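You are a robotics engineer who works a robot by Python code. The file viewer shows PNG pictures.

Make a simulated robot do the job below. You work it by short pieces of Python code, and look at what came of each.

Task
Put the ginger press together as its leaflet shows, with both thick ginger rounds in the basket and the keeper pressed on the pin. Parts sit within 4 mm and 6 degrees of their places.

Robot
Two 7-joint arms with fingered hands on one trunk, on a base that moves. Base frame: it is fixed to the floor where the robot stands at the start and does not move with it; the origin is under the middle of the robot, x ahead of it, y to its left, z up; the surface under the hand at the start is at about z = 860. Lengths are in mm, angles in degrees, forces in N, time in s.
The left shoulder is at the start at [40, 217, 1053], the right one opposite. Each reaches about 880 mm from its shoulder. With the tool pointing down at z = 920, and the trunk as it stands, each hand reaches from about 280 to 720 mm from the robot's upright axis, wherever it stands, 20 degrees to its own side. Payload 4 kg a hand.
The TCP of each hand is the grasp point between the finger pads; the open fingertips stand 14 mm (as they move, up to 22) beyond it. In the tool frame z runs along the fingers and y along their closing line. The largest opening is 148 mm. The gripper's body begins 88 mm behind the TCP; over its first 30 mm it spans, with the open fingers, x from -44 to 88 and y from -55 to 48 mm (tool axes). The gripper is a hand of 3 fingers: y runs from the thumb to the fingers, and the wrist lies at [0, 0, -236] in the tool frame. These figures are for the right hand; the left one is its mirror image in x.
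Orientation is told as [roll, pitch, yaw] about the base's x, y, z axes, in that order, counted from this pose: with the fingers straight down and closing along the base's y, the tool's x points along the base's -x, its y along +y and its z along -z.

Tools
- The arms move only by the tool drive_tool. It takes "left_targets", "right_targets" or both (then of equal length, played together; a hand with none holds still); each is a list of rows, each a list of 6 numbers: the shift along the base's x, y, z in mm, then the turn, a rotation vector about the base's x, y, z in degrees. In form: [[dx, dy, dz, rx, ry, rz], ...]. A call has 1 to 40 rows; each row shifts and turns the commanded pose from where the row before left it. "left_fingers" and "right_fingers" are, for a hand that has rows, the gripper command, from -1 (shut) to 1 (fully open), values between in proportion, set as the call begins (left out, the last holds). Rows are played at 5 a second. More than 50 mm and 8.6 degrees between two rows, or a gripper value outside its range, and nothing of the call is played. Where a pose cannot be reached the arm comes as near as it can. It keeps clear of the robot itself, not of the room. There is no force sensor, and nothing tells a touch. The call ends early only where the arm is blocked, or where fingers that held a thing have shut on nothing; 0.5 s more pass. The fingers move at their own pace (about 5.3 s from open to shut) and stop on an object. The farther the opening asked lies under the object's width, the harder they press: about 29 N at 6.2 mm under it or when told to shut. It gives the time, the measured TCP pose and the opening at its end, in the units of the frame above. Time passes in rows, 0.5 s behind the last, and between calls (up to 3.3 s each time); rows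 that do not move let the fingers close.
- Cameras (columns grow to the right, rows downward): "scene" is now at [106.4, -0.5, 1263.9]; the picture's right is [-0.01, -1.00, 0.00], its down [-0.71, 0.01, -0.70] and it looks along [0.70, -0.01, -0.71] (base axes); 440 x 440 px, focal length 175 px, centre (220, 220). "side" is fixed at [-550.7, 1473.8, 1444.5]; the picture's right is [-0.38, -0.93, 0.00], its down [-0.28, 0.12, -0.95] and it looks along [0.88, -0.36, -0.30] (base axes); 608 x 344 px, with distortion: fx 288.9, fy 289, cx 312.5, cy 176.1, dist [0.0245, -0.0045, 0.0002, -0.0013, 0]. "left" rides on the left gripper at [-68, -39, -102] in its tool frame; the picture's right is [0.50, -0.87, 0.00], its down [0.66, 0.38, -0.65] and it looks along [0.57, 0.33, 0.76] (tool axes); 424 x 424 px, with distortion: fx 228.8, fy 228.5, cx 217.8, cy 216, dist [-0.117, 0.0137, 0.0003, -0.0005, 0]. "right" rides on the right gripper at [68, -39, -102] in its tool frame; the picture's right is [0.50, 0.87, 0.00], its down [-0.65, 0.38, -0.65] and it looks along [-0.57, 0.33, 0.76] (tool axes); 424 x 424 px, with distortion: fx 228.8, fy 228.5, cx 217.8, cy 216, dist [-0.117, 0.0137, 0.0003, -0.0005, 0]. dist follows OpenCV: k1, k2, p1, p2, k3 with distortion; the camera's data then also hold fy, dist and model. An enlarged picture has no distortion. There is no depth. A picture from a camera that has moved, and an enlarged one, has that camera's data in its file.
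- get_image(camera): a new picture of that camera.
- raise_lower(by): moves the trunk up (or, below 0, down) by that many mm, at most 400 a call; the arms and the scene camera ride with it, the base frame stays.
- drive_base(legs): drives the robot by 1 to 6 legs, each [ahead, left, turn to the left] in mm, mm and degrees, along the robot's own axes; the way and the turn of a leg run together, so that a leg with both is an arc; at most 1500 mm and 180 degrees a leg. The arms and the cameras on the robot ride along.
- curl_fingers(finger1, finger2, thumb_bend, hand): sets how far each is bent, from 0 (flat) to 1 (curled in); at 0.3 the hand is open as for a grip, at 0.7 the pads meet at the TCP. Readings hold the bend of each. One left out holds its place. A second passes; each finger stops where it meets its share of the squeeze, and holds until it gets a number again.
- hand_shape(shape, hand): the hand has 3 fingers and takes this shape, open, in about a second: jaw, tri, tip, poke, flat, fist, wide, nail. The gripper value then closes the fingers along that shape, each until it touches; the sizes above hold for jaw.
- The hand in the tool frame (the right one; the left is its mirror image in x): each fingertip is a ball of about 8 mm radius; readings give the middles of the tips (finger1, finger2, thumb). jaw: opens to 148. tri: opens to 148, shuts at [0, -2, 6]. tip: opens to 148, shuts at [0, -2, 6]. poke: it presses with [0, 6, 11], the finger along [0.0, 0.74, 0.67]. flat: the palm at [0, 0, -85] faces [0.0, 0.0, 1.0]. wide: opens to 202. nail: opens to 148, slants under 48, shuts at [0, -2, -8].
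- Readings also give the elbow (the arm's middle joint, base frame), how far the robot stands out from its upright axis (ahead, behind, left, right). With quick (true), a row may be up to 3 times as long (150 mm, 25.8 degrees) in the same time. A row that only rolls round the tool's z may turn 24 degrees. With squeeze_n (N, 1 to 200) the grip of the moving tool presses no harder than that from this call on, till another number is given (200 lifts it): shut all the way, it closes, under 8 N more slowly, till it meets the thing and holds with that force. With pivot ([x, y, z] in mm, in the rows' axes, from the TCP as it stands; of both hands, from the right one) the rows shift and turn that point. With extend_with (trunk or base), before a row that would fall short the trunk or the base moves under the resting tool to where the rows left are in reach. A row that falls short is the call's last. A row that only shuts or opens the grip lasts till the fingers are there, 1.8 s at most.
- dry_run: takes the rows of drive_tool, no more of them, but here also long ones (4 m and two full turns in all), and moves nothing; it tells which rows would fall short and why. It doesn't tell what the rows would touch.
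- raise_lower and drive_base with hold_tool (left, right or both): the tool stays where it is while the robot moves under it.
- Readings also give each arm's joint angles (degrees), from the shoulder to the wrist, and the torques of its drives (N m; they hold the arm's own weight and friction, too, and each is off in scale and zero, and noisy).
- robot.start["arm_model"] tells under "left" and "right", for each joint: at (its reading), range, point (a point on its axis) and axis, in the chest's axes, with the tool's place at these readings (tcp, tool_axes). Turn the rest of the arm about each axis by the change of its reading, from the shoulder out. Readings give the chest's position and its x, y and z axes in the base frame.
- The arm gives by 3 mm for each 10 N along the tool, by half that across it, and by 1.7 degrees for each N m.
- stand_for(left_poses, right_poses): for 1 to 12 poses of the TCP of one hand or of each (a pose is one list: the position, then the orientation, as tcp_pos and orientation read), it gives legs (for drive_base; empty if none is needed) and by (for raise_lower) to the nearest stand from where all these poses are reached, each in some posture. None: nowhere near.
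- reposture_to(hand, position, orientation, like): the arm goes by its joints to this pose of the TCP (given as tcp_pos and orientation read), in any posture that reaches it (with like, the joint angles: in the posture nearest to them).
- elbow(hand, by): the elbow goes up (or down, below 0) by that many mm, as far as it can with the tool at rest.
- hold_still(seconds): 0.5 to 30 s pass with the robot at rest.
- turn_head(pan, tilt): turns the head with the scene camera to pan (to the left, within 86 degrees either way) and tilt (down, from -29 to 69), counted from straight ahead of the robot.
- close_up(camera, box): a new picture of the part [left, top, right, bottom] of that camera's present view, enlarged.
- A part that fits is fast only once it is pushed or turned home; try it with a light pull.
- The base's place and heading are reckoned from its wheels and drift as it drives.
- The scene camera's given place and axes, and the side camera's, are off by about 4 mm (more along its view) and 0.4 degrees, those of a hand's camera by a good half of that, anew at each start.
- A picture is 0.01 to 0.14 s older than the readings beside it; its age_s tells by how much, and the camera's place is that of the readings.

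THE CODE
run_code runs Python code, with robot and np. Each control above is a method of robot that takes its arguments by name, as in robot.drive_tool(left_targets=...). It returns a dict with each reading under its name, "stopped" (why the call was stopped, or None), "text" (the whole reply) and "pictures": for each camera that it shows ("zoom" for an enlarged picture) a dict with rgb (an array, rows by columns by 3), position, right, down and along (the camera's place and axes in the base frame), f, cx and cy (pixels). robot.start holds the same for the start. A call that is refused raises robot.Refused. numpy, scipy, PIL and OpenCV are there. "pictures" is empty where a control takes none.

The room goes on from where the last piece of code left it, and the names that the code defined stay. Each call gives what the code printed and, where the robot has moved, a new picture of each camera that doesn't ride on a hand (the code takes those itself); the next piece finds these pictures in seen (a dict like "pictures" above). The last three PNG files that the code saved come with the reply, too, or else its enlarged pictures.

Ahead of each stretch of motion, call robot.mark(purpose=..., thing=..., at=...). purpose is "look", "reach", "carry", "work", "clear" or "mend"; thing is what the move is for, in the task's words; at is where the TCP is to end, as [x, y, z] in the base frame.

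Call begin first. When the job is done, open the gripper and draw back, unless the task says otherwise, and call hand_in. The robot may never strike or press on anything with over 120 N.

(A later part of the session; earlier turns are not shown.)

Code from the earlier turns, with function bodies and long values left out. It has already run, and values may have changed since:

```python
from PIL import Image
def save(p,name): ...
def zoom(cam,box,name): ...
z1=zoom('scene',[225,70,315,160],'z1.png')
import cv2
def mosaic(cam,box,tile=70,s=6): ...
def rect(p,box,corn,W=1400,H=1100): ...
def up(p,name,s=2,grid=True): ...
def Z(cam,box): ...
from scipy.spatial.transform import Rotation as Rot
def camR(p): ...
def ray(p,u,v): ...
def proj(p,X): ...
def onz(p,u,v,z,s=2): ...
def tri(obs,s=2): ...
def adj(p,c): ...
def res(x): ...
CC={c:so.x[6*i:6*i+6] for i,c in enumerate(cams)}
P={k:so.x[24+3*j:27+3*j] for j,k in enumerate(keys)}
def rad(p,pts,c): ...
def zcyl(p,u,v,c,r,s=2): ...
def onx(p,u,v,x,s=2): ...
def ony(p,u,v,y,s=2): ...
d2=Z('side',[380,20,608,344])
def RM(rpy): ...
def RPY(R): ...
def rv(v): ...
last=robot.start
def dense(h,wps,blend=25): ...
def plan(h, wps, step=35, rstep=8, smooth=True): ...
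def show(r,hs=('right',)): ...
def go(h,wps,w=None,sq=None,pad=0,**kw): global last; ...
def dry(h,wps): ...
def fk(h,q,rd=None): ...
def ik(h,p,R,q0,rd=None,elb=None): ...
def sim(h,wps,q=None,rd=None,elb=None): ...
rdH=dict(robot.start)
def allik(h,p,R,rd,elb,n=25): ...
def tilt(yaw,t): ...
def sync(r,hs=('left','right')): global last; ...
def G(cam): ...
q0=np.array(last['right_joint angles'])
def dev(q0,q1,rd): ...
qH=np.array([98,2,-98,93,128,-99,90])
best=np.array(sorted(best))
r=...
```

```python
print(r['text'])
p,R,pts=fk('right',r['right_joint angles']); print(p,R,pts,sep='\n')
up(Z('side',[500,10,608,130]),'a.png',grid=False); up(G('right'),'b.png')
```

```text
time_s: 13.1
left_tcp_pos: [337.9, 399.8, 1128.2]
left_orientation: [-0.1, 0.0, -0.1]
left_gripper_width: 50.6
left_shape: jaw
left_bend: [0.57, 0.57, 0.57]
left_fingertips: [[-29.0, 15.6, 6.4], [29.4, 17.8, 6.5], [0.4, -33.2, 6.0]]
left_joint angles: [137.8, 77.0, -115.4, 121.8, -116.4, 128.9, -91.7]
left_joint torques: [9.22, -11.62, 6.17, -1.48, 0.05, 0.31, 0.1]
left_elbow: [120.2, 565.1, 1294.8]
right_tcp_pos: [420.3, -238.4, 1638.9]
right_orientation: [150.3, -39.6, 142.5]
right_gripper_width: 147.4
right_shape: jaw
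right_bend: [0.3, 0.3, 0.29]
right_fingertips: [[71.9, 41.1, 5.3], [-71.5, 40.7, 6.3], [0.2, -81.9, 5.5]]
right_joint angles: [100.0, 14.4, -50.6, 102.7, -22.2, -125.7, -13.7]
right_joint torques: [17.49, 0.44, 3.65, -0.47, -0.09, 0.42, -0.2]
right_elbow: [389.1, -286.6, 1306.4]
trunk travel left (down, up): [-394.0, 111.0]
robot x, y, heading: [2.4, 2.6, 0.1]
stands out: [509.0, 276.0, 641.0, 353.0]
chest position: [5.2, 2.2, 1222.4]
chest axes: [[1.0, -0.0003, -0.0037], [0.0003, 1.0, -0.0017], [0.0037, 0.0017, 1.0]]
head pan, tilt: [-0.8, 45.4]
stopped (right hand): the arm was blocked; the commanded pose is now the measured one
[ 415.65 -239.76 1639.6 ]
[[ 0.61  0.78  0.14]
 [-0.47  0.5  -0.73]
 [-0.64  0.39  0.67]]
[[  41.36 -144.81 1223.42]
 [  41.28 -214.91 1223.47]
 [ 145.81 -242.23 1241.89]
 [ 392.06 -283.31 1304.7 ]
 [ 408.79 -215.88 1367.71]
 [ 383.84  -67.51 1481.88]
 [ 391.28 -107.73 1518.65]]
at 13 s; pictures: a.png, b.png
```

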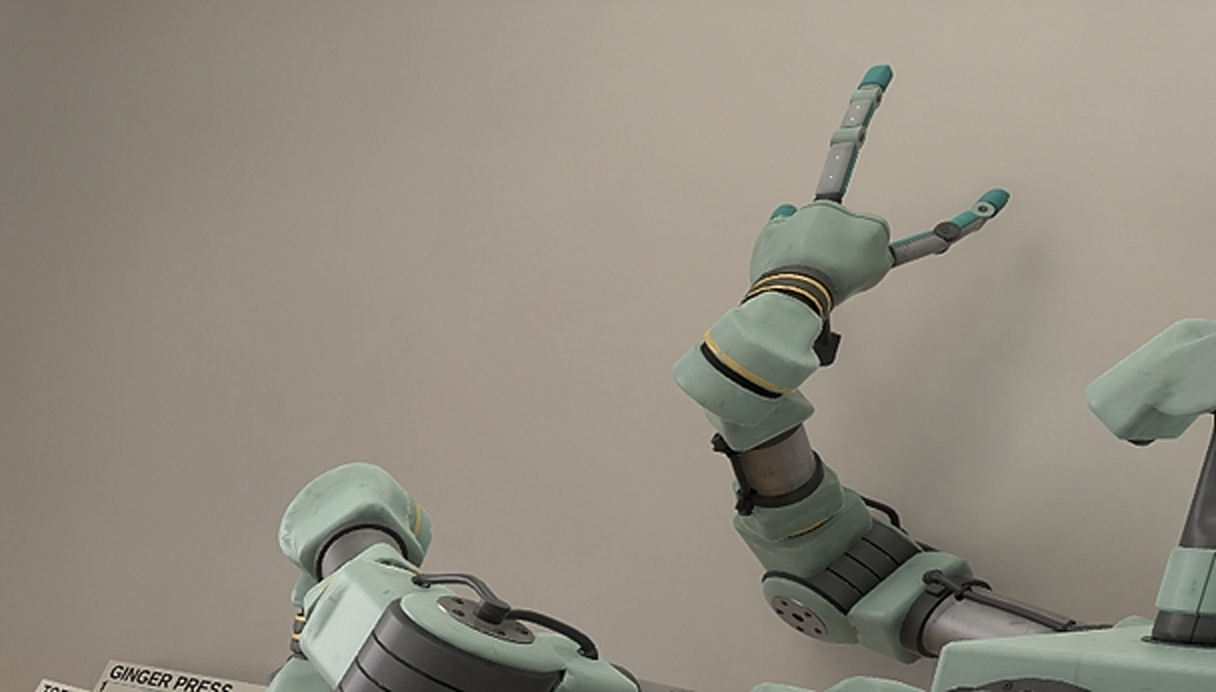

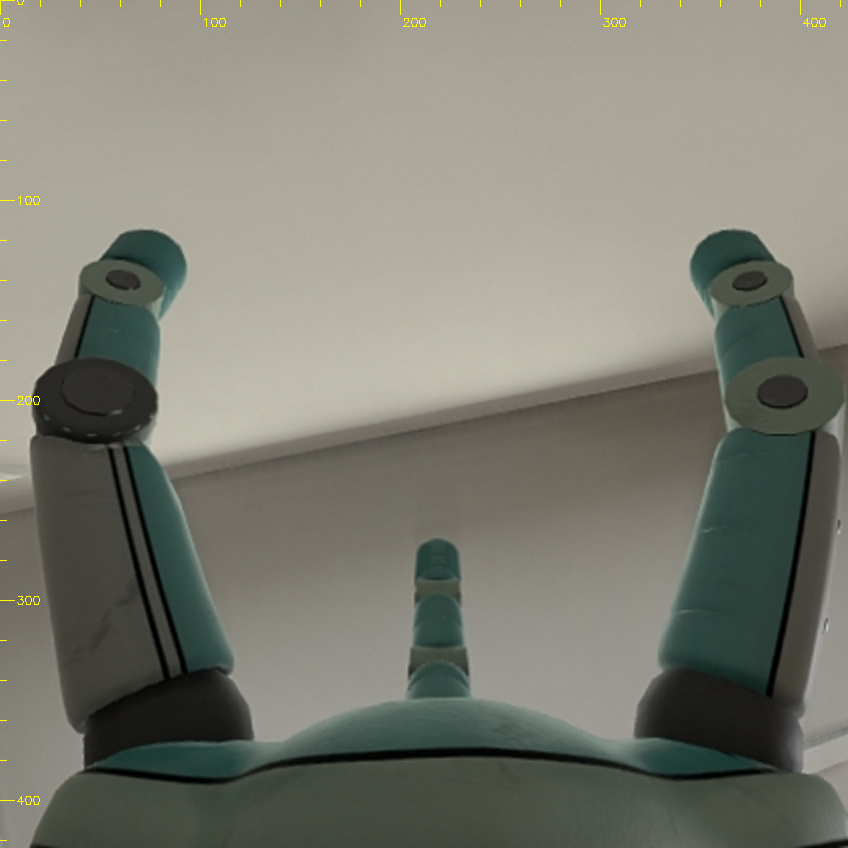

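```python
w1=Z('scene',[225,20,305,130]); up(w1,'a.png',grid=False)
w2=Z('side',[340,60,420,150]); up(w2,'b.png',grid=False)
w3=Z('scene',[280,260,440,420]); up(w3,'c.png',grid=False)
def inter2(a,b):
    (o1,d1_),(o2,d2_)=a,b; t=np.linalg.solve(np.c_[d1_[:2],-d2_[:2]],o2[:2]-o1[:2]); return o1[:2]+t[0]*d1_[:2]
print(inter2(ray(adj(z1,CC['S']),133,148),ray(adj(d2,CC['D']),685/2,250/2)),inter2(ray(adj(z1,CC['S']),153,2),ray(adj(d2,CC['D']),685/2,250/2)))
```

```text
[2155.78 -350.75] [2168.59 -359.38]
at 13 s; pictures: a.png, b.png, c.png
```

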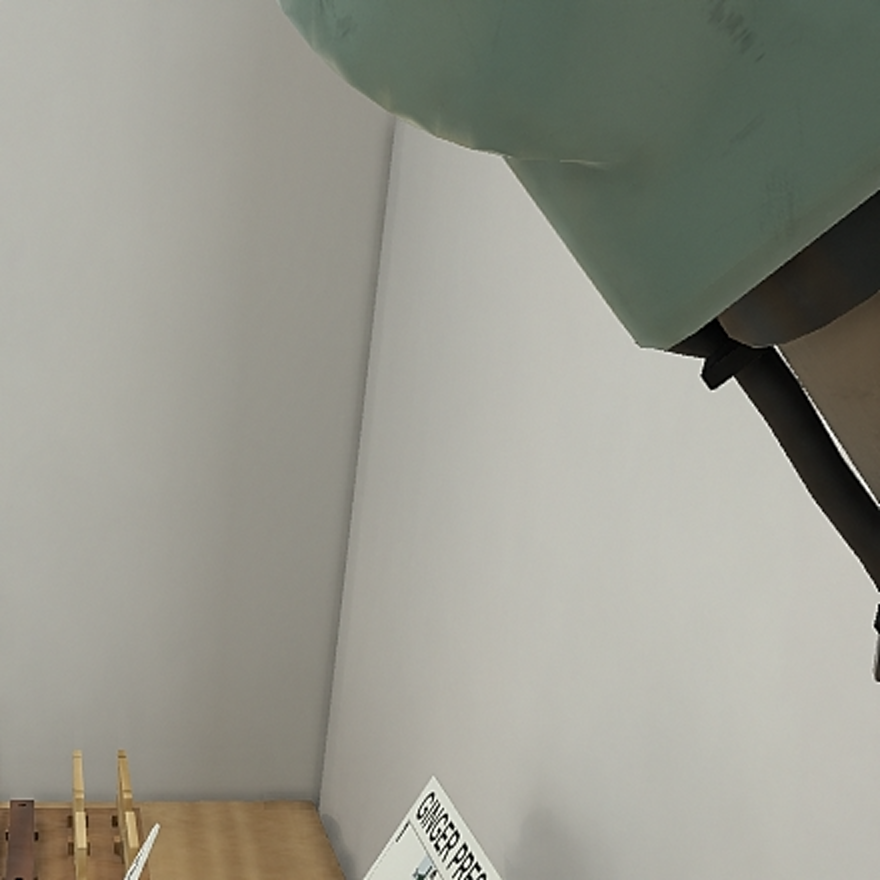

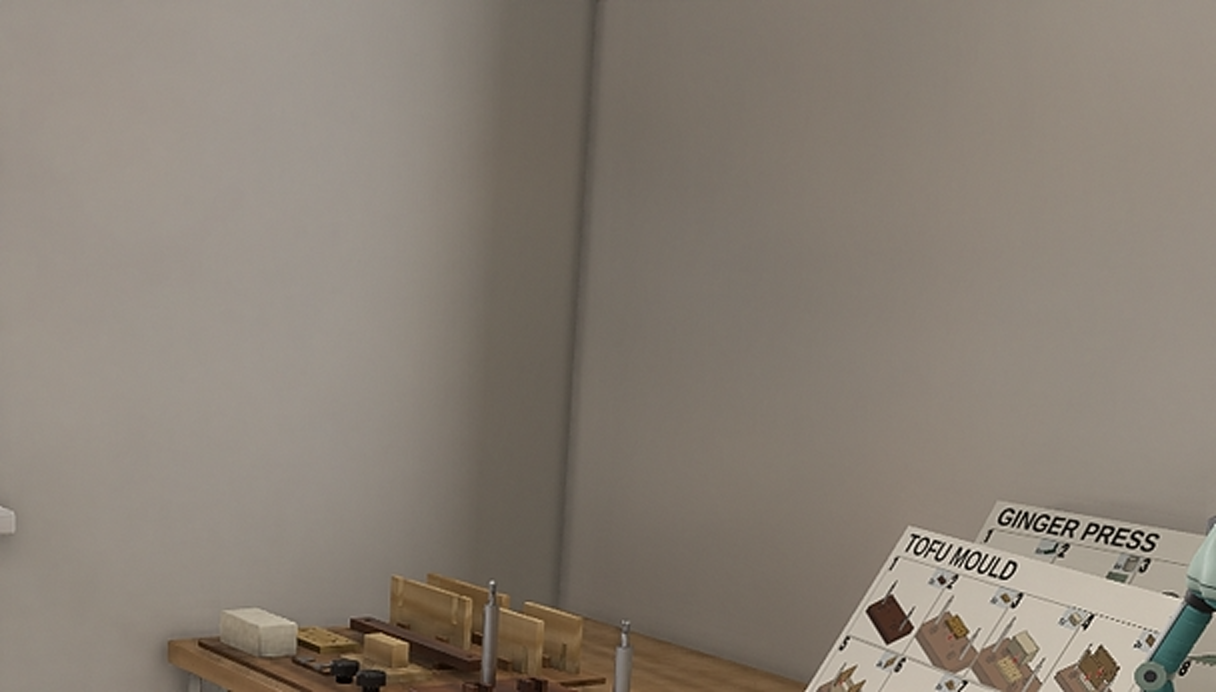

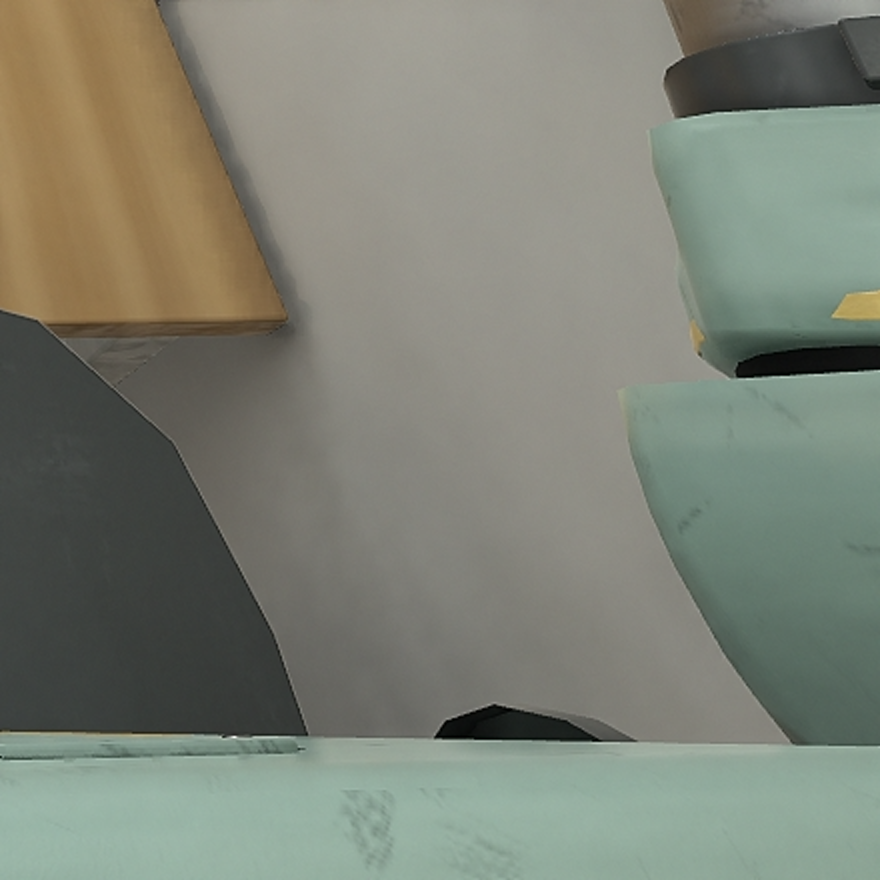

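```python
c=G('left'); up(c,'a.png'); lc=adj(c,CC['L'])
w4=Z('side',[440,200,608,344]); up(w4,'b.png',grid=False)
w5=Z('scene',[110,290,190,370]); up(w5,'c.png',grid=False)
print({k:v for k,v in c.items() if k!='rgb'})
```

```text
{'position': array([ 406.7,  360.2, 1229.3]), 'right': array([-0.5 , -0.87,  0.  ]), 'down': array([-0.65,  0.38,  0.65]), 'along': array([-0.57,  0.33, -0.76]), 'f': 228.8, 'cx': 217.8, 'cy': 216.0, 'fy': 228.5, 'dist': array([-0.12,  0.01,  0.  , -0.  ,  0.  ]), 'model': 'radial', 'age_s': 0.044}
at 13 s; pictures: a.png, b.png, c.png
```

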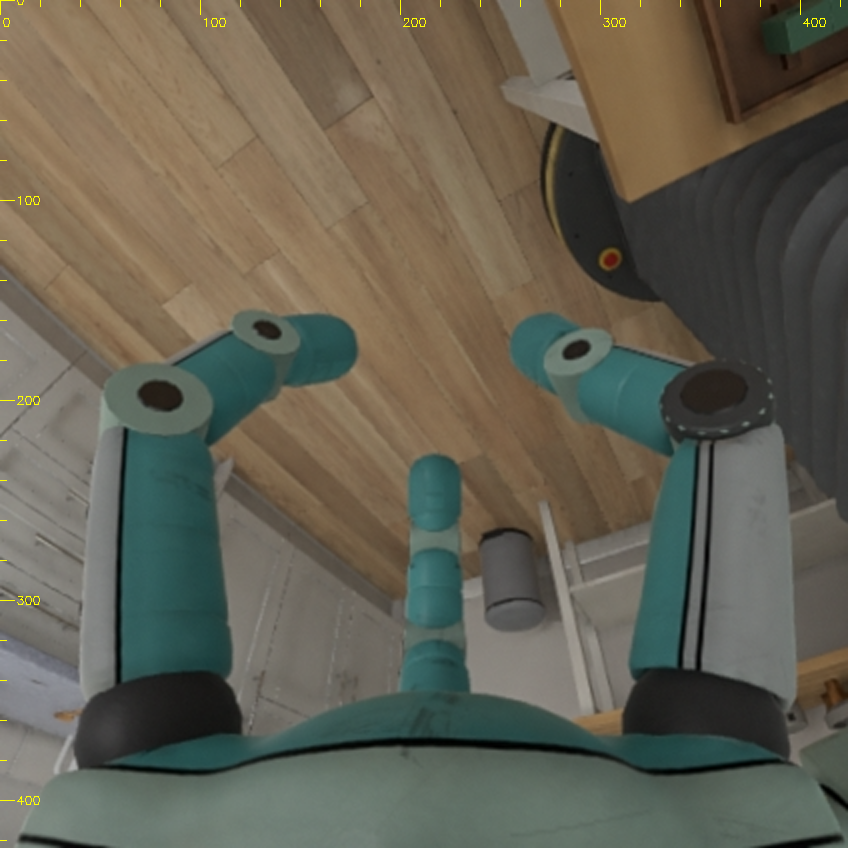

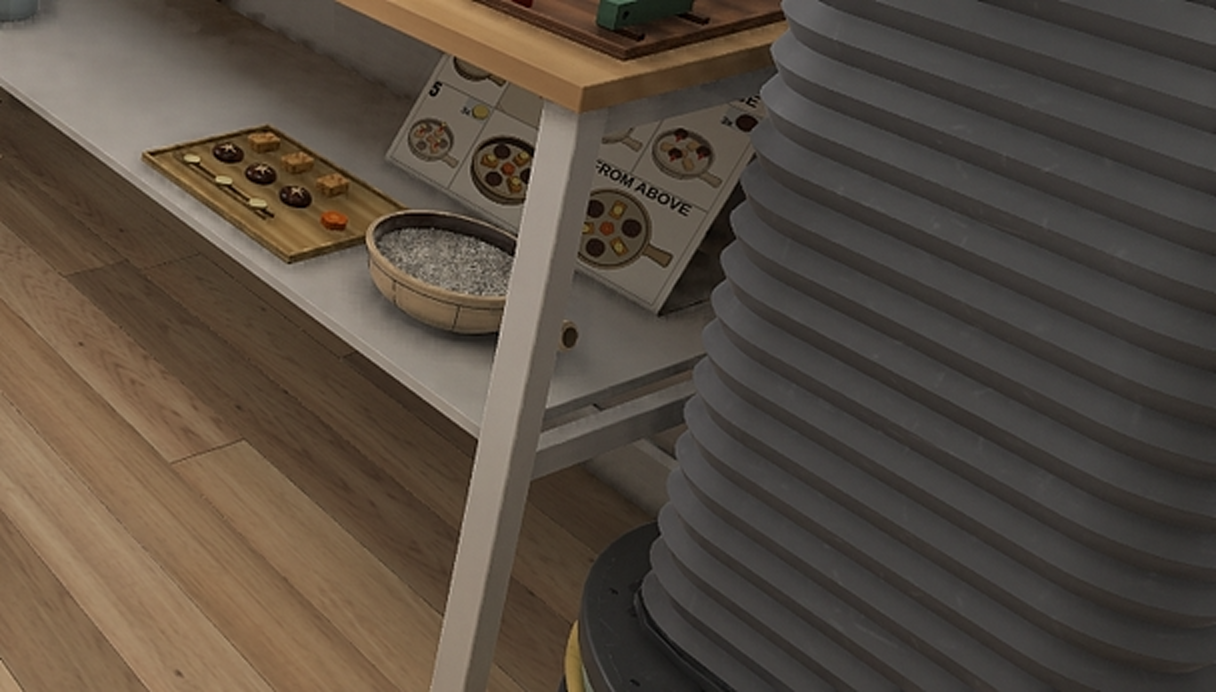

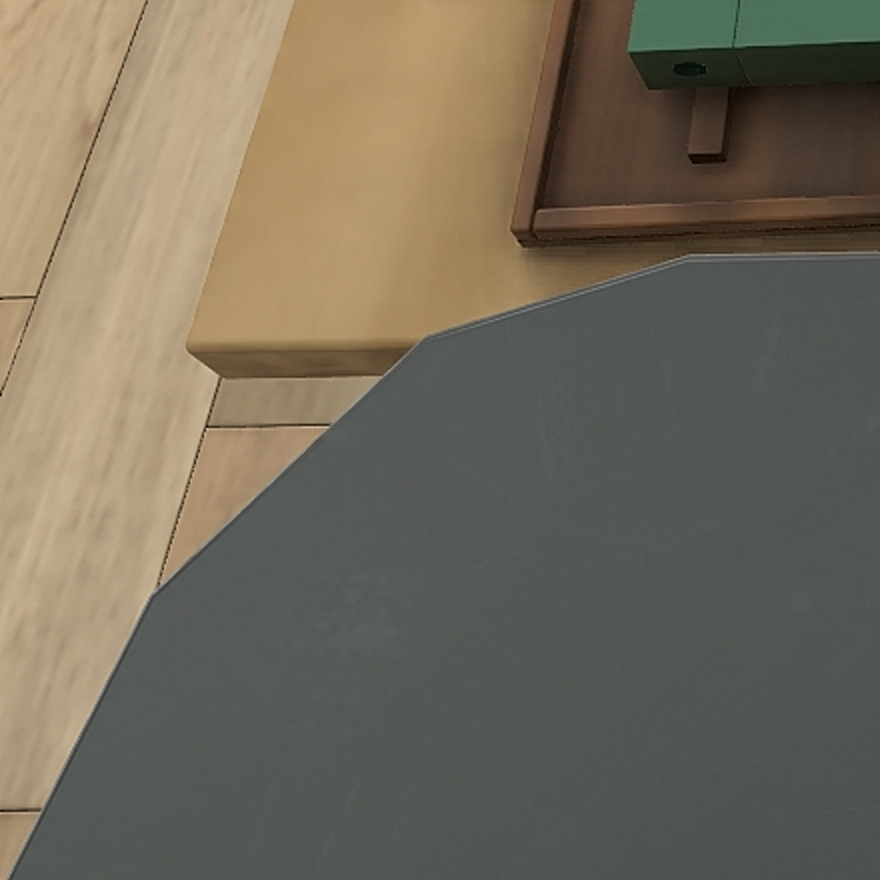

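```python
w6=Z('left',[235,25,345,160]); up(w6,'a.png',grid=False)
W4=adj(w4,CC['D'])
print([onz(lc,u,v,0) for u,v in [(501,88),(505,100),(512,78)]])
print([ony(W4,u,v,250) for u,v in [(578,120),(460,688),(543,110),(432,688)]], ony(W4,583,88,266))
for z in (100,150,200,250):
    A=np.array([onz(lc,u,v,z) for u,v in [(549,125),(542,160),(543,200),(558,243),(590,280),(640,301)]]); print(z,A[:,:2].T.round(),np.hypot(A[:,0]-2,A[:,1]-3).round())
```

```text
[array([303.87, 247.99,   0.  ]), array([277.33, 250.92,   0.  ]), array([310.3, 217.3,   0. ])]
[array([270.63, 250.  , 814.73]), array([268.01, 250.  , 107.51]), array([307.37, 250.  , 808.05]), array([300.04, 250.  ,  74.78])] [261.58 266.   855.93]
100 [[ 199.  140.   59.  -53. -184. -306.]
 [ 197.  239.  272.  278.  240.  137.]] [277. 274. 274. 281. 301. 336.]
150 [[ 208.  152.   74.  -33. -158. -274.]
 [ 204.  245.  275.  282.  245.  147.]] [288. 284. 282. 281. 290. 312.]
200 [[ 218.  164.   90.  -13. -131. -243.]
 [ 212.  250.  279.  286.  250.  157.]] [300. 295. 290. 283. 281. 289.]
250 [[ 227.  176.  105.    8. -105. -211.]
 [ 219.  255.  283.  289.  256.  167.]] [312. 306. 299. 286. 274. 269.]
at 13 s; pictures: a.png
```

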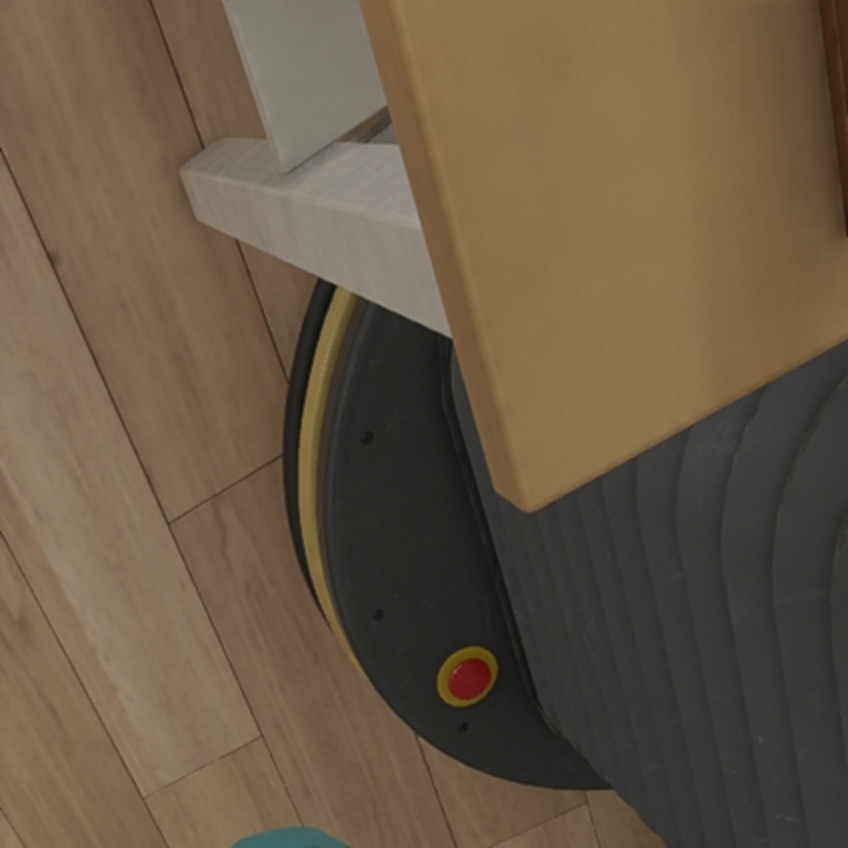

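```python
robot.mark(purpose='mend',thing='right elbow, away from the wall',at=[416,-118,1639])
r=robot.drive_base(legs=[[-4,120,0]]); sync(r); show(r,('left','right')); print(r['robot x, y, heading'],r['stands out'])
q0=np.array(last['right_joint angles'])
q1,e,el=ik('right',np.array([433,79,1010.]),RM([0,0,-60]),np.array([100,12,-105,100,125,-95,90.]),None,np.array([380,-160,1330.])); print(q1,e,el)
print(dev(q0,q1,last).round())
def jpath(h,q0,q1,n=10):
    return [fk(h,q0+(q1-q0)*s)[:2] for s in np.linspace(0,1,n+1)[1:]]
wp=jpath('right',q0,q1); dry('right',wp); print(len(plan('right',wp,step=48,rstep=8.5)[0]))
```

```text
t 15.2 stopped None
left tcp [333.4, 515.7, 1129.2] [0.0, 0.0, -0.1] cmd [ 333.4  515.7 1129.2] [ 0.   0.  -0.1] w 50.6 bend [0.57, 0.57, 0.57]
  tips [[-28.7, 17.0, 5.2], [29.4, 17.8, 6.5], [0.4, -33.2, 6.0]] 
  q [137.8, 77.1, -115.4, 121.8, -116.5, 129.0, -91.7] tq [8.83, -11.14, 6.06, -2.08, 0.04, 0.31, 0.12] elbow [119.4, 683.3, 1297.2]
right tcp [417.2, -125.0, 1638.0] [150.3, -39.7, 142.4] cmd [ 417.2 -125.  1638. ] [150.3 -39.7 142.4] w 147.4 bend [0.3, 0.3, 0.29]
  tips [[71.9, 41.1, 5.3], [-71.5, 40.7, 6.3], [0.2, -81.9, 5.5]] 
  q [100.0, 14.6, -50.6, 102.8, -22.1, -125.7, -13.9] tq [17.62, -0.91, 3.38, -0.98, -0.09, 0.47, -0.17] elbow [387.6, -167.4, 1308.1]
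  chest [1.1, 118.4, 1223.5]
[-3.6, 115.7, -0.1] [509.0, 276.0, 639.0, 355.0]
[ 110.17   17.03 -112.49  107.53  128.05  -82.16   77.61] 0.0033557222568138265 [ 376.89 -179.   1336.55]
[[   0.  412. -125. 1640.  388. -168. 1305.  380.   47. 1483.]
 [  44.  447.  -96. 1640.  388. -168. 1307.  382.   57. 1473.]
 [  88.  481.  -65. 1633.  387. -168. 1309.  384.   65. 1463.]
 [ 129.  514.  -34. 1619.  387. -168. 1311.  386.   73. 1453.]
 [ 166.  544.   -2. 1598.  386. -168. 1312.  388.   80. 1442.]
 [ 199.  571.   28. 1571.  386. -168. 1314.  390.   86. 1430.]
 [ 226.  594.   56. 1537.  385. -168. 1316.  393.   92. 1419.]
 [ 246.  612.   80. 1498.  385. -168. 1317.  396.   96. 1407.]
 [ 260.  626.  101. 1455.  384. -169. 1319.  398.  100. 1394.]
 [ 267.  635.  118. 1408.  384. -169. 1320.  401.  103. 1382.]
 [ 266.  638.  130. 1360.  383. -169. 1322.  404.  105. 1370.]
 [ 258.  636.  137. 1311.  383. -170. 1323.  407.  106. 1357.]
 [ 244.  629.  140. 1263.  382. -171. 1325.  410.  107. 1344.]
 [ 224.  616.  139. 1217.  382. -171. 1326.  413.  106. 1332.]
 [ 199.  599.  135. 1173.  381. -172. 1328.  416.  105. 1319.]
 [ 170.  577.  127. 1133.  381. -173. 1329.  419.  103. 1306.]
 [ 138.  552.  118. 1098.  380. -174. 1331.  422.   99. 1294.]
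 [ 103.  524.  108. 1068.  379. -175. 1332.  425.   96. 1281.]
 [  68.  495.   98. 1043.  378. -176. 1334.  428.   91. 1269.]
 [  34.  464.   88. 1024.  378. -178. 1335.  430.   85. 1257.]
 [   0.  433.   79. 1010.  377. -179. 1337.  433.   79. 1246.]]
every row is in reach
right fingertips at the last pose, as now bent (base frame): [[430.0, 162.0, 1005.0], [501.0, 39.0, 1005.0], [359.0, 39.0, 1005.0]]
30
at 15 s; pictures: scene, side
```

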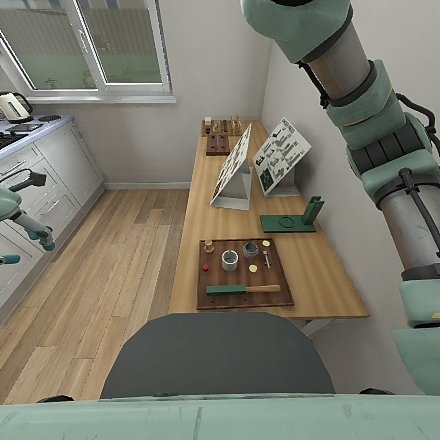

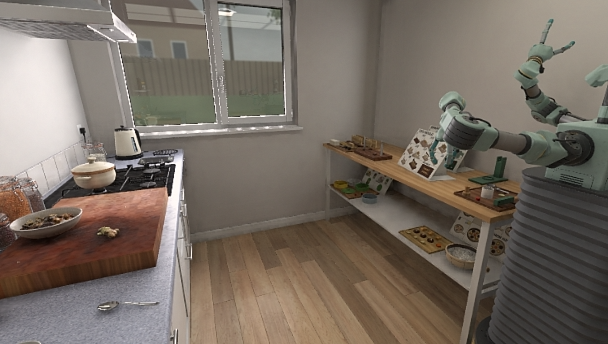

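```python
def circ(c,r,ax=(0,0,1),n=36):
    a=np.array(ax,float); a/=np.linalg.norm(a); u=np.cross(a,[0,1,0.01]); u/=np.linalg.norm(u); v=np.cross(a,u); t=np.linspace(0,2*np.pi,n,endpoint=False)
    return np.array(c)+r*(np.outer(np.cos(t),u)+np.outer(np.sin(t),v))
def ov(p,name,pts=(),s=2,gain=1.0):
    im=cv2.resize(p['rgb'],None,fx=s,fy=s,interpolation=cv2.INTER_CUBIC)
    if gain!=1: im=(255*(im/255.)**(1/gain)).astype(np.uint8)
    cols=[(255,0,255),(0,255,255),(255,255,0),(255,128,0)]
    for i,X in enumerate(pts):
        for u,v in proj(p,X)*s:
            if abs(u)<5000 and abs(v)<5000: cv2.circle(im,(int(round(u)),int(round(v))),1,cols[i%4],-1)
    Image.fromarray(im).save(name)
def ZA(cam,X,half):
    p=G(cam); X=np.array(X,float); d=X-p['position']
    uv=proj(p,circ(X,half,d)); c=(uv.min(0)+uv.max(0))/2; h=(uv.max(0)-uv.min(0)).max()/2
    H,W=p['rgb'].shape[:2]; h=min(h,H/2); c=np.clip(c,[h,h],[W-h,H-h])
    return Z(cam,[c[0]-h,c[1]-h,c[0]+h,c[1]+h])
allP=np.array(list(P.values()))
t1=ZA('scene',[415,40,880],150); ov(adj(t1,CC['S']),'a.png',[allP])
t2=ZA('scene',[630,-220,940],95); ov(adj(t2,CC['S']),'b.png',[allP])
t3=Z('scene',[250,112,320,200]); up(t3,'c.png',grid=False)
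print({k:v for k,v in t1.items() if k!='rgb'})
```

```text
{'position': array([ 103.2,  116.6, 1434.7]), 'right': array([-0.01, -1.  ,  0.  ]), 'down': array([-0.71,  0.01, -0.7 ]), 'along': array([ 0.7 , -0.01, -0.72]), 'f': 868.0, 'cx': 112.1, 'cy': -25.4, 'age_s': 0.03}
at 15 s; pictures: a.png, b.png, c.png
```

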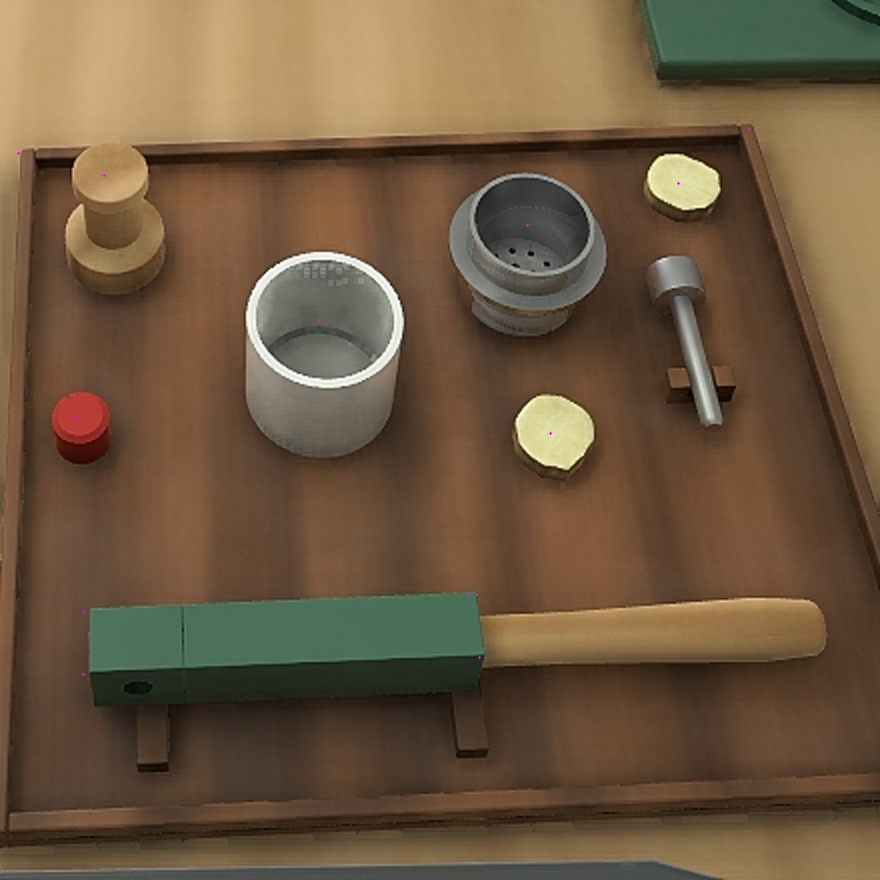

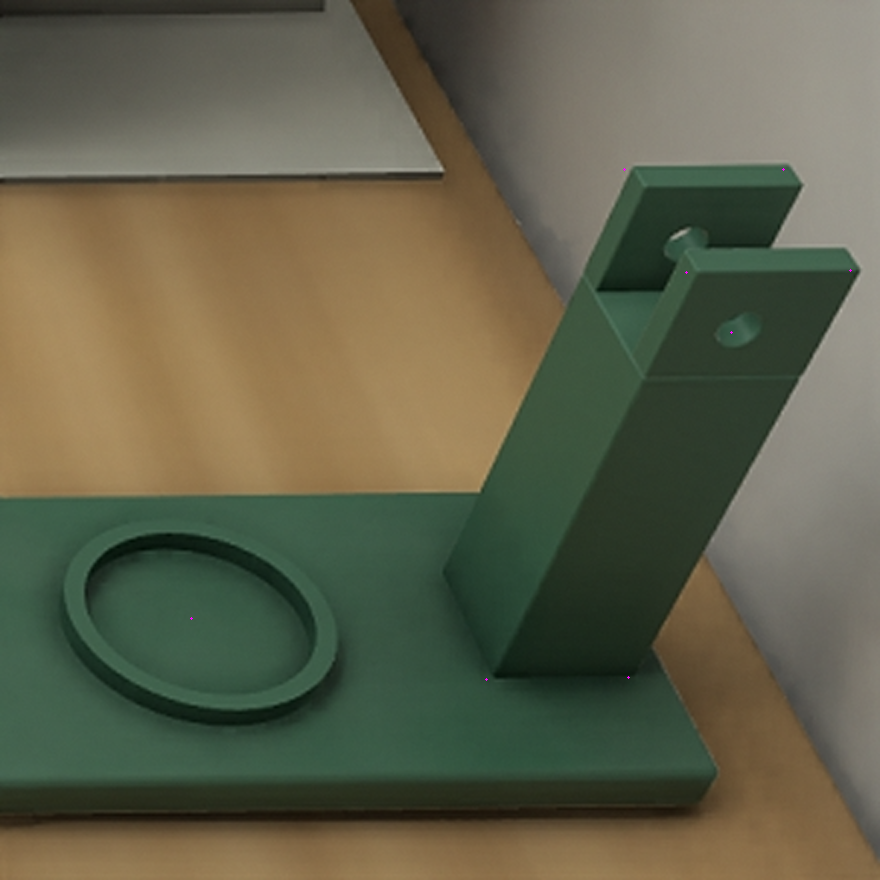

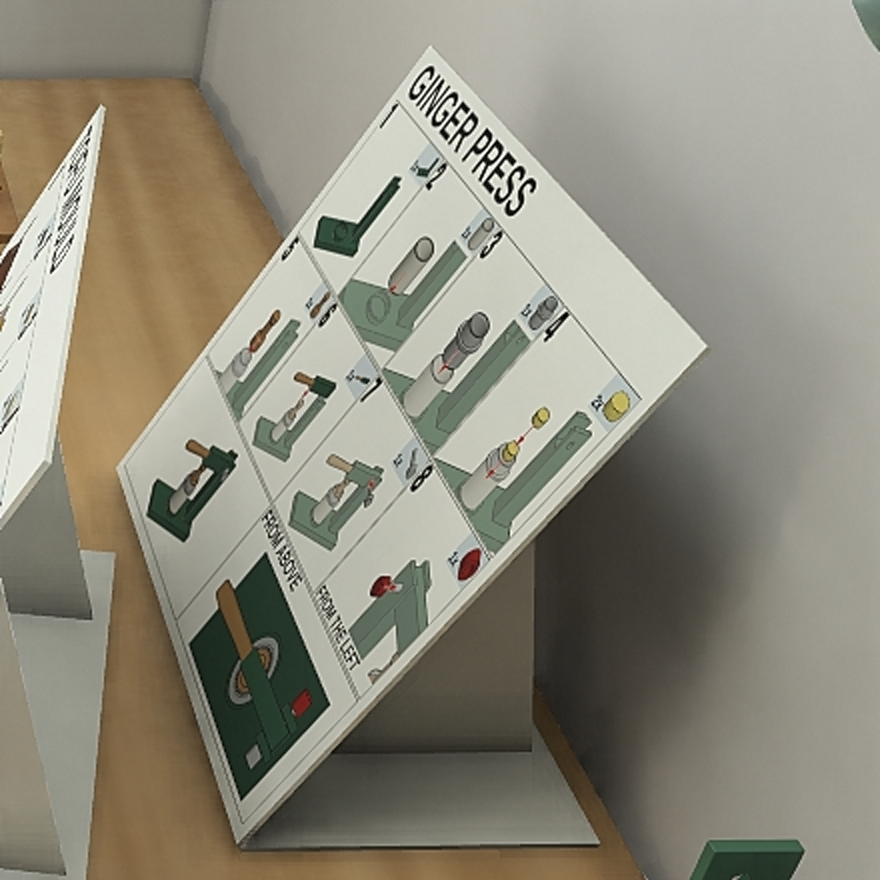

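```python
DR=np.array([0.5,-2,0]); Q={k:v+DR for k,v in P.items()}
robot.mark(purpose='reach',thing='cup',at=[433.3,77.3,908])
wp=jpath('right',q0,q1,8)[:-1]+[([433.3,77.3,1005],[0,0,-60]),([433.3,77.3,965],None)]
go('right',wp,w=78,step=48,rstep=8.5); print(last['stands out'])
c1=G('right'); ov(c1,'a.png',[np.array(list(Q.values())),circ(Q['cup'],27)])
c2=ZA('right',Q['cup'],50); ov(c2,'b.png',[circ(Q['cup'],27),circ(Q['cup'],24),circ(Q['cup']-[0,0,48],27)])
c3=ZA('scene',Q['cup']+[0,0,30],70); ov(adj(c3,CC['S']),'c.png',[circ(Q['cup'],27)])
rd1=last
```

```text
t 22.6 stopped None
right tcp [431.0, 78.0, 966.6] [0.1, -0.2, -60.2] cmd [433.3  77.3 965. ] [  0.   0. -60.] w 77.6 bend [0.49, 0.49, 0.49]
  tips [[40.3, 22.9, 6.1], [-39.9, 23.4, 6.4], [-0.5, -47.0, 5.7]] 
  q [78.4, 20.0, -78.5, 109.1, 125.7, -125.3, 101.5] tq [18.34, 0.41, 5.95, 1.46, 0.09, 0.11, -0.14] elbow [382.5, -196.8, 1157.6]
  chest [0.7, 119.2, 1222.0]
[506.0, 276.0, 641.0, 374.0]
at 23 s; pictures: scene, side, a.png, b.png, c.png
```

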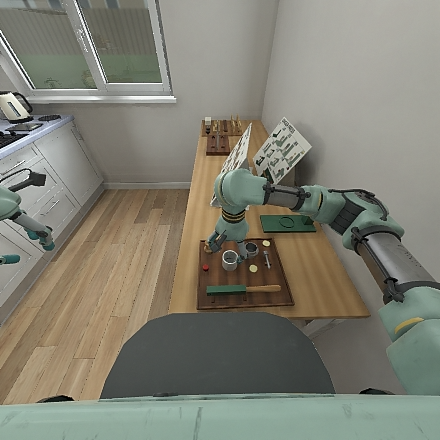

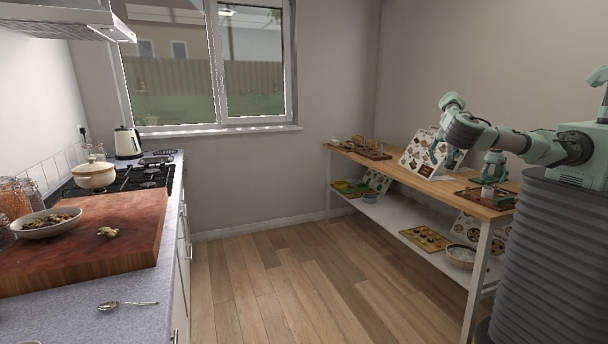

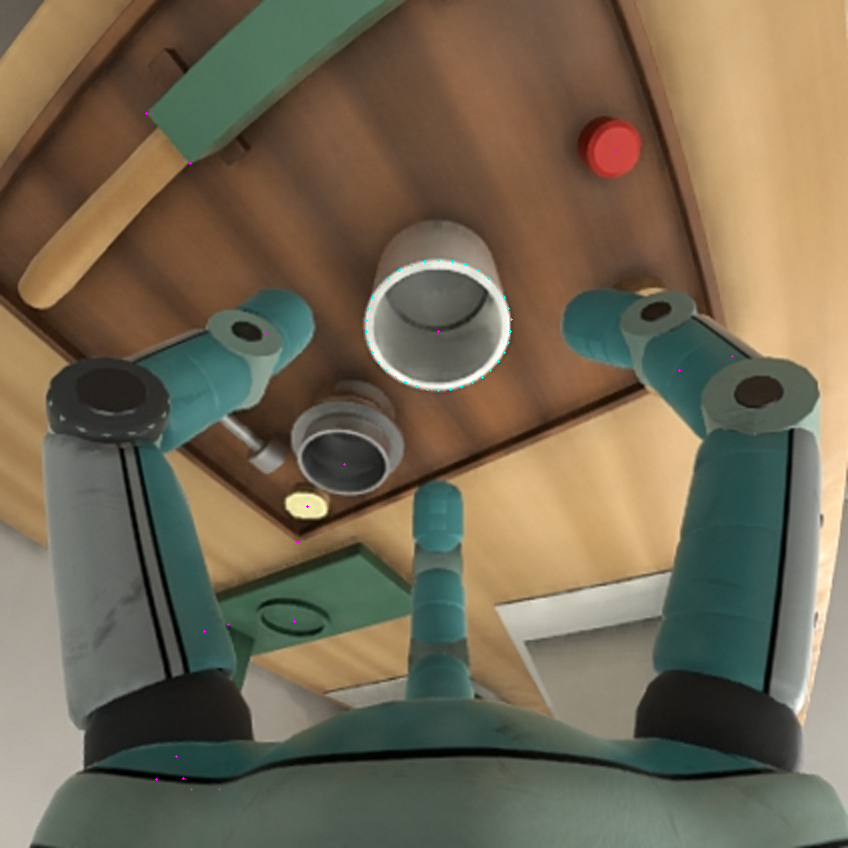

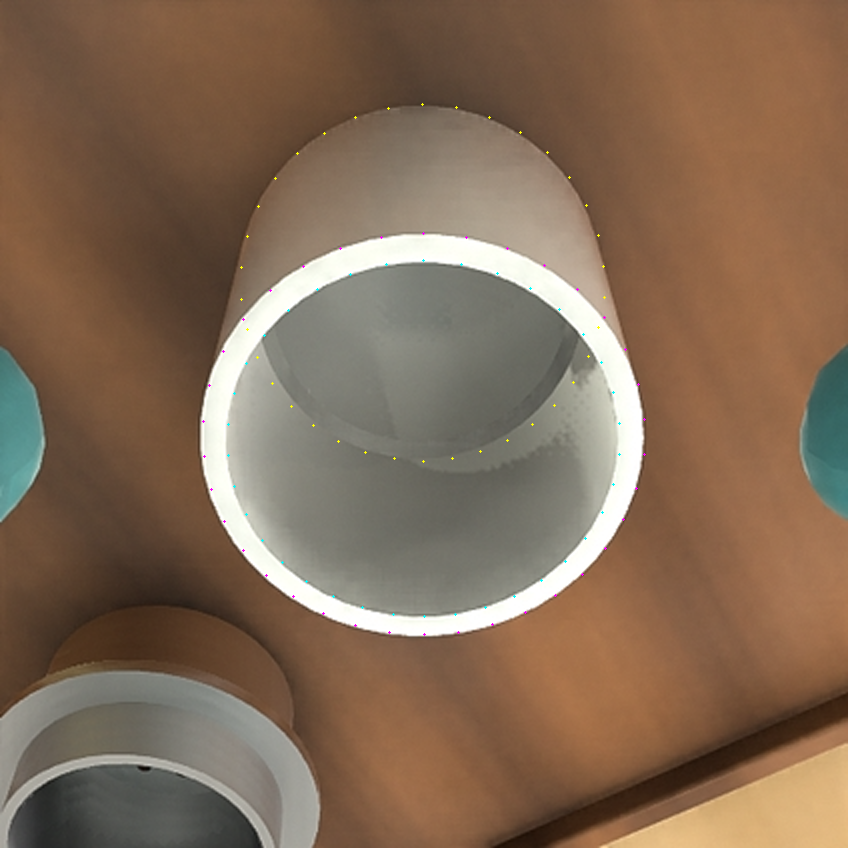

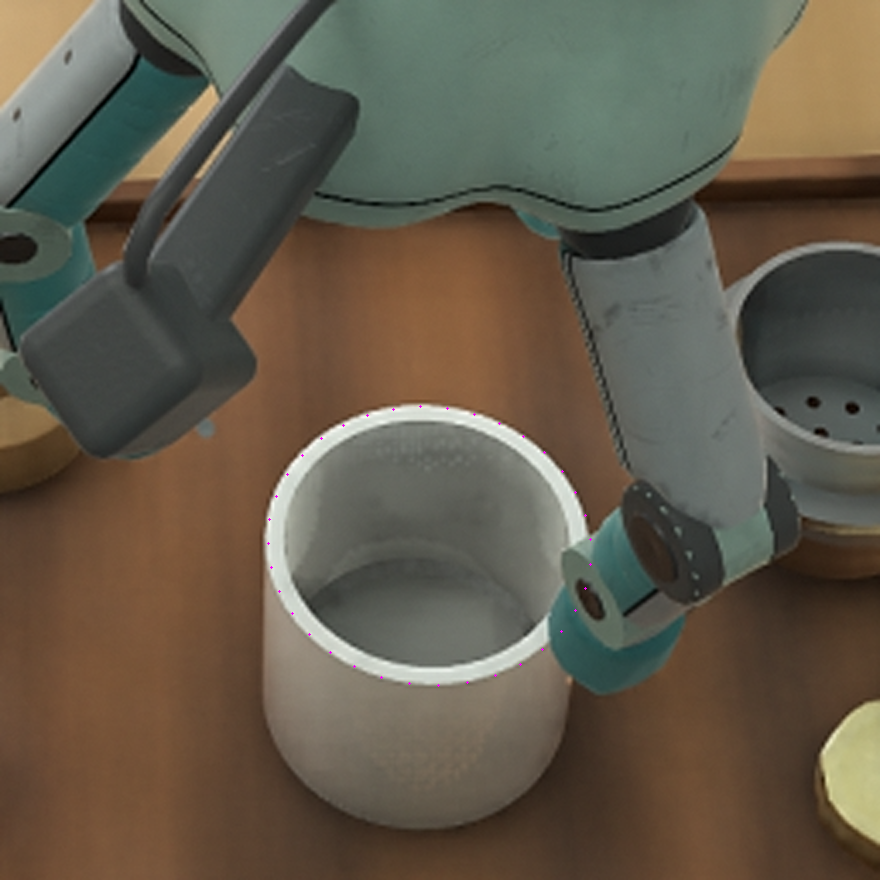

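```python
def jac(h,q,rd):
    p,R,_=fk(h,q,rd); J=np.zeros((6,7))
    for i in range(7):
        d=q.copy(); d[i]+=0.01; a,b,_=fk(h,d,rd); J[:,i]=np.r_[a-p,Rot.from_matrix(b@R.T).as_rotvec(degrees=True)]/0.01
    return J,p,R
def track(h,wps,q=None,rd=None,wt=np.ones(7),verbose=True):
    rd=rd or last; q=np.array(rd[h+'_joint angles'] if q is None else q,float); p,R,_=fk(h,q,rd); Wi=np.diag(1/np.array(wt,float))
    for w in wps:
        p1=np.array(w[0],float); Rb=R if w[1] is None else (RM(w[1]) if np.ndim(w[1])==1 else w[1])
        r=Rot.from_matrix(Rb@R.T).as_rotvec(degrees=True); n=int(max(np.linalg.norm(p1-p)/15,np.linalg.norm(r)/4))+1; ym=1e9
        for k in range(1,n+1):
          for it in range(2):
            J,a,b=jac(h,q,rd); e=np.r_[p+(p1-p)*k/n-a,Rot.from_matrix(rv(r*k/n)@R@b.T).as_rotvec(degrees=True)]
            q=q+Wi@J.T@np.linalg.solve(J@Wi@J.T+1e-4*np.eye(6),e)
          el=fk(h,q,rd)[2][3]; ym=min(ym,el[1])
        p,R=p1,Rb
        if verbose: print(p.round(),RPY(R).round(),'q',q.round(),'elbow',el.round(),'min y %.0f'%ym)
    return q
track('left',[([337,400,1127],[0,0,0])],rd=robot.start)
print(track('right',wp,q=q0,verbose=False).round())
W=[([433,77,908],None),([433,77,985],None),([631,-185,985],None),([631,-185,925],None)]
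track('right',W)
qe,e,el=ik('right',*fk('right',np.array(last['right_joint angles']))[:2],np.array(last['right_joint angles']),None,np.array([370,-140,1360.])); print(qe,el)
track('right',W,q=qe)
```

```text
[ 337.  400. 1127.] [0. 0. 0.] q [ 160.   61. -124.   99. -119.  152. -118.] elbow [ 124.  525. 1232.] min y 382
[  42.  -53.   23.  108.   20. -179.   27.]
[433.  77. 908.] [  0.  -0. -60.] q [  69.   20.  -78.  106.  116. -125.   97.] elbow [ 370. -192. 1104.] min y -195
[433.  77. 985.] [  0.  -0. -60.] q [  81.   20.  -78.  108.  128. -126.  101.] elbow [ 387. -194. 1172.] min y -194
[ 631. -185.  985.] [  0.  -0. -60.] q [  76.   28.  -54.   55.  111. -134.   39.] elbow [ 365. -248. 1159.] min y -268
[ 631. -185.  925.] [  0.  -0. -60.] q [  70.   27.  -52.   54.  102. -125.   32.] elbow [ 359. -243. 1125.] min y -248
[ 115.65   11.29 -127.86  109.11  123.98  -62.33   70.66] [ 372.14 -145.86 1363.37]
[433.  77. 908.] [  0.  -0. -60.] q [ 108.    9. -131.  106.  115.  -58.   72.] elbow [ 389. -135. 1319.] min y -144
[433.  77. 985.] [  0.  -0. -60.] q [ 117.   12. -127.  108.  127.  -64.   69.] elbow [ 368. -148. 1373.] min y -148
[ 631. -185.  985.] [  0.  -0. -60.] q [ 103.   29. -124.   55.  142.  -89.   16.] elbow [ 365. -251. 1280.] min y -259
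[ 631. -185.  925.] [  0.  -0. -60.] q [  97.   28. -124.   54.  137.  -82.   13.] elbow [ 371. -247. 1245.] min y -251
at 23 s; pictures: none, as the robot has not moved
```

```python
def rolled(a,yaw=-90): return rv([-a,0,0])@RM([0,0,yaw])   # wrist leans to +y
W=[([433,77,908],None),([433,77,985],None),([631,-185,985],None),([631,-185,920],None),([631,-185,990],None),([477,-2,960],None),([477,-2,910],None),([631,-185,990],None),([411,-5,882],None),([631,-185,970],None),([519,-72,882],None),([631,-185,970],None),([493,153,920],None),([631,-185,1020],None),([329,67,895],[0,0,-90]),([450,-30,1040],[0,0,0]),([631,-196,1035],[0,0,90]),([631,-196,996],None),([470,-59,884],None),([500,-130,1000],[0,0,0]),([540,-270,995],rolled(35)),([600,-270,995],rolled(35)),([415,163,884],[0,0,-90]),([415,163,884],tilt(-60,60)),([415,163,884],tilt(-60,0)),([665,-270,995],rolled(35))]
qe2,e,el=ik('right',*fk('right',qe)[:2],qe,None,np.array([370,-120,1385.])); print(qe2,el)
track('right',W,q=qe2);
```

```text
[ 119.94    7.61 -134.18  109.11  127.04  -54.28   65.04] [ 363.74 -124.62 1386.85]
[433.  77. 908.] [  0.  -0. -60.] q [ 113.    5. -138.  106.  118.  -49.   67.] elbow [ 383. -111. 1344.] min y -122
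[433.  77. 985.] [  0.  -0. -60.] q [ 121.    8. -133.  108.  130.  -57.   63.] elbow [ 359. -128. 1395.] min y -128
[ 631. -185.  985.] [  0.  -0. -60.] q [ 105.   27. -130.   55.  146.  -85.   13.] elbow [ 366. -244. 1291.] min y -249
[ 631. -185.  920.] [  0.  -0. -60.] q [  98.   26. -130.   53.  142.  -78.   10.] elbow [ 373. -240. 1252.] min y -244
[ 631. -185.  990.] [  0.  -0. -60.] q [ 105.   27. -130.   55.  146.  -86.   13.] elbow [ 365. -244. 1294.] min y -244
[477.  -2. 960.] [  0.  -0. -60.] q [ 117.   19. -136.  104.  127.  -59.   53.] elbow [ 362. -194. 1363.] min y -252
[477.  -2. 910.] [  0.  -0. -60.] q [ 111.   17. -138.  102.  120.  -55.   55.] elbow [ 376. -187. 1330.] min y -192
[ 631. -185.  990.] [  0.  -0. -60.] q [ 106.   27. -130.   55.  146.  -86.   13.] elbow [ 365. -244. 1294.] min y -251
[411.  -5. 882.] [  0.  -0. -60.] q [ 111.   17. -142.  116.  103.  -48.   72.] elbow [ 377. -186. 1328.] min y -262
[ 631. -185.  970.] [  0.  -0. -60.] q [ 104.   27. -131.   55.  145.  -83.   12.] elbow [ 368. -243. 1284.] min y -259
[519. -72. 882.] [  0.  -0. -60.] q [ 106.   24. -140.   92.  122.  -56.   40.] elbow [ 371. -228. 1297.] min y -252
[ 631. -185.  970.] [  0.  -0. -60.] q [ 104.   27. -132.   55.  146.  -83.   12.] elbow [ 368. -242. 1285.] min y -251
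[493. 153. 920.] [  0.  -0. -60.] q [ 109.   -5. -134.   83.  137.  -59.   55.] elbow [ 387.  -46. 1320.] min y -241
[ 631. -185. 1020.] [  0.  -0. -60.] q [ 109.   27. -132.   55.  150.  -89.   14.] elbow [ 362. -242. 1312.] min y -242
[329.  67. 895.] [  0.   0. -90.] q [ 119.   -4. -146.  127.   90.  -31.  128.] elbow [ 365.  -54. 1380.] min y -257
[ 450.  -30. 1040.] [0. 0. 0.] q [ 124.   28. -128.  111.  134.  -74.   -3.] elbow [ 324. -250. 1394.] min y -250
[ 631. -196. 1035.] [ 0.  0. 90.] q [ 100.   32. -104.   53.  136. -107. -126.] elbow [ 360. -264. 1272.] min y -291
[ 631. -196.  996.] [ 0.  0. 90.] q [  96.   32. -103.   54.  132. -102. -127.] elbow [ 361. -266. 1251.] min y -266
[470. -59. 884.] [ 0.  0. 90.] q [  91.   36. -111.  104.  109.  -83.  -87.] elbow [ 349. -291. 1218.] min y -302
[ 500. -130. 1000.] [0. 0. 0.] q [ 114.   41. -124.  100.  129.  -83.  -15.] elbow [ 313. -317. 1325.] min y -317
[ 540. -270.  995.] [ -0. -35. -90.] q [ 119.   24. -154.   89.  123.  -83.   74.] elbow [ 347. -232. 1365.] min y -317
[ 600. -270.  995.] [ -0. -35. -90.] q [ 112.   20. -150.   69.  128.  -87.   63.] elbow [ 370. -208. 1329.] min y -228
[415. 163. 884.] [  0.   0. -90.] q [ 107.   -6. -133.   98.  120.  -52.  104.] elbow [ 388.  -39. 1311.] min y -206
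[415. 163. 884.] [-60.   0. -60.] q [ -865.   274.  -869.   937.  1105. -1333.  1138.] elbow [  54.  268. 1243.] min y -447
[415. 163. 884.] [  0.   0. -60.] q [ -640.    -2.  -279.   643.  1493. -1344.  -518.] elbow [ 399. -112. 1165.] min y -302
[ 665. -270.  995.] [ -0. -35. -90.] q [ -630.     9.  -301.   705.  1492. -1336.  -565.] elbow [ 394. -179. 1239.] min y -217
at 23 s; pictures: none, as the robot has not moved
```

```python
robot.mark(purpose='reach',thing='cup',at=[433.3,77.3,907])
r=robot.elbow(hand='right',by=225); sync(r,('right',)); show(r)
def mv(wps,**kw):
    sync(last,('right',)); r=go('right',wps,**kw); print('  right extent y',r['robot x, y, heading'][1]-r['stands out'][3]); return r
def grip(w,sq=None,n=1):
    global last
    a=dict(right_targets=[[0.]*6]*n,right_fingers=float(np.clip(w/74-1,-1,1)))
    if sq: a['squeeze_n']=sq
    last=robot.drive_tool(**a); show(last); return last
Y=[0,0,-60]
if not r['stopped'] and np.linalg.norm(np.array(r['right_tcp_pos'])[:2]-[433,77])<7:
    mv([([433.3,77.3,940],Y),([433.3,77.3,907],Y)],step=15)
    c1=G('right'); ov(c1,'a.png',[circ(Q['cup'],27)])
```

```text
t 24.5 stopped None
right tcp [430.1, 77.8, 965.2] [0.2, -0.2, -60.1] cmd [430.1  77.8 965.2] [  0.2  -0.2 -60.1] w 77.6 bend [0.49, 0.49, 0.49]
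  tips [[40.3, 22.9, 6.1], [-39.9, 23.4, 6.4], [-0.5, -47.0, 5.7]] 
  q [119.7, 7.8, -133.9, 109.3, 126.5, -54.4, 65.5] tq [17.71, 1.9, 3.67, -1.87, 0.1, 0.14, -0.17] elbow [363.5, -125.5, 1383.6]
  chest [-1.0, 120.0, 1222.2]
t 26.1 stopped None
right tcp [434.5, 77.6, 908.3] [-0.3, 0.1, -60.1] cmd [433.3  77.3 907. ] [  0.   0. -60.] w 77.6 bend [0.49, 0.49, 0.49]
  tips [[40.3, 22.9, 6.1], [-39.9, 23.4, 6.4], [-0.5, -47.0, 5.7]] 
  q [107.0, 10.7, -128.6, 106.2, 115.5, -61.1, 73.1] tq [18.69, 0.39, 4.54, -0.46, -0.04, 0.17, -0.11] elbow [388.0, -143.3, 1311.7]
  chest [0.9, 119.0, 1223.7]
  right extent y -211.4
at 26 s; pictures: scene, side, a.png
```

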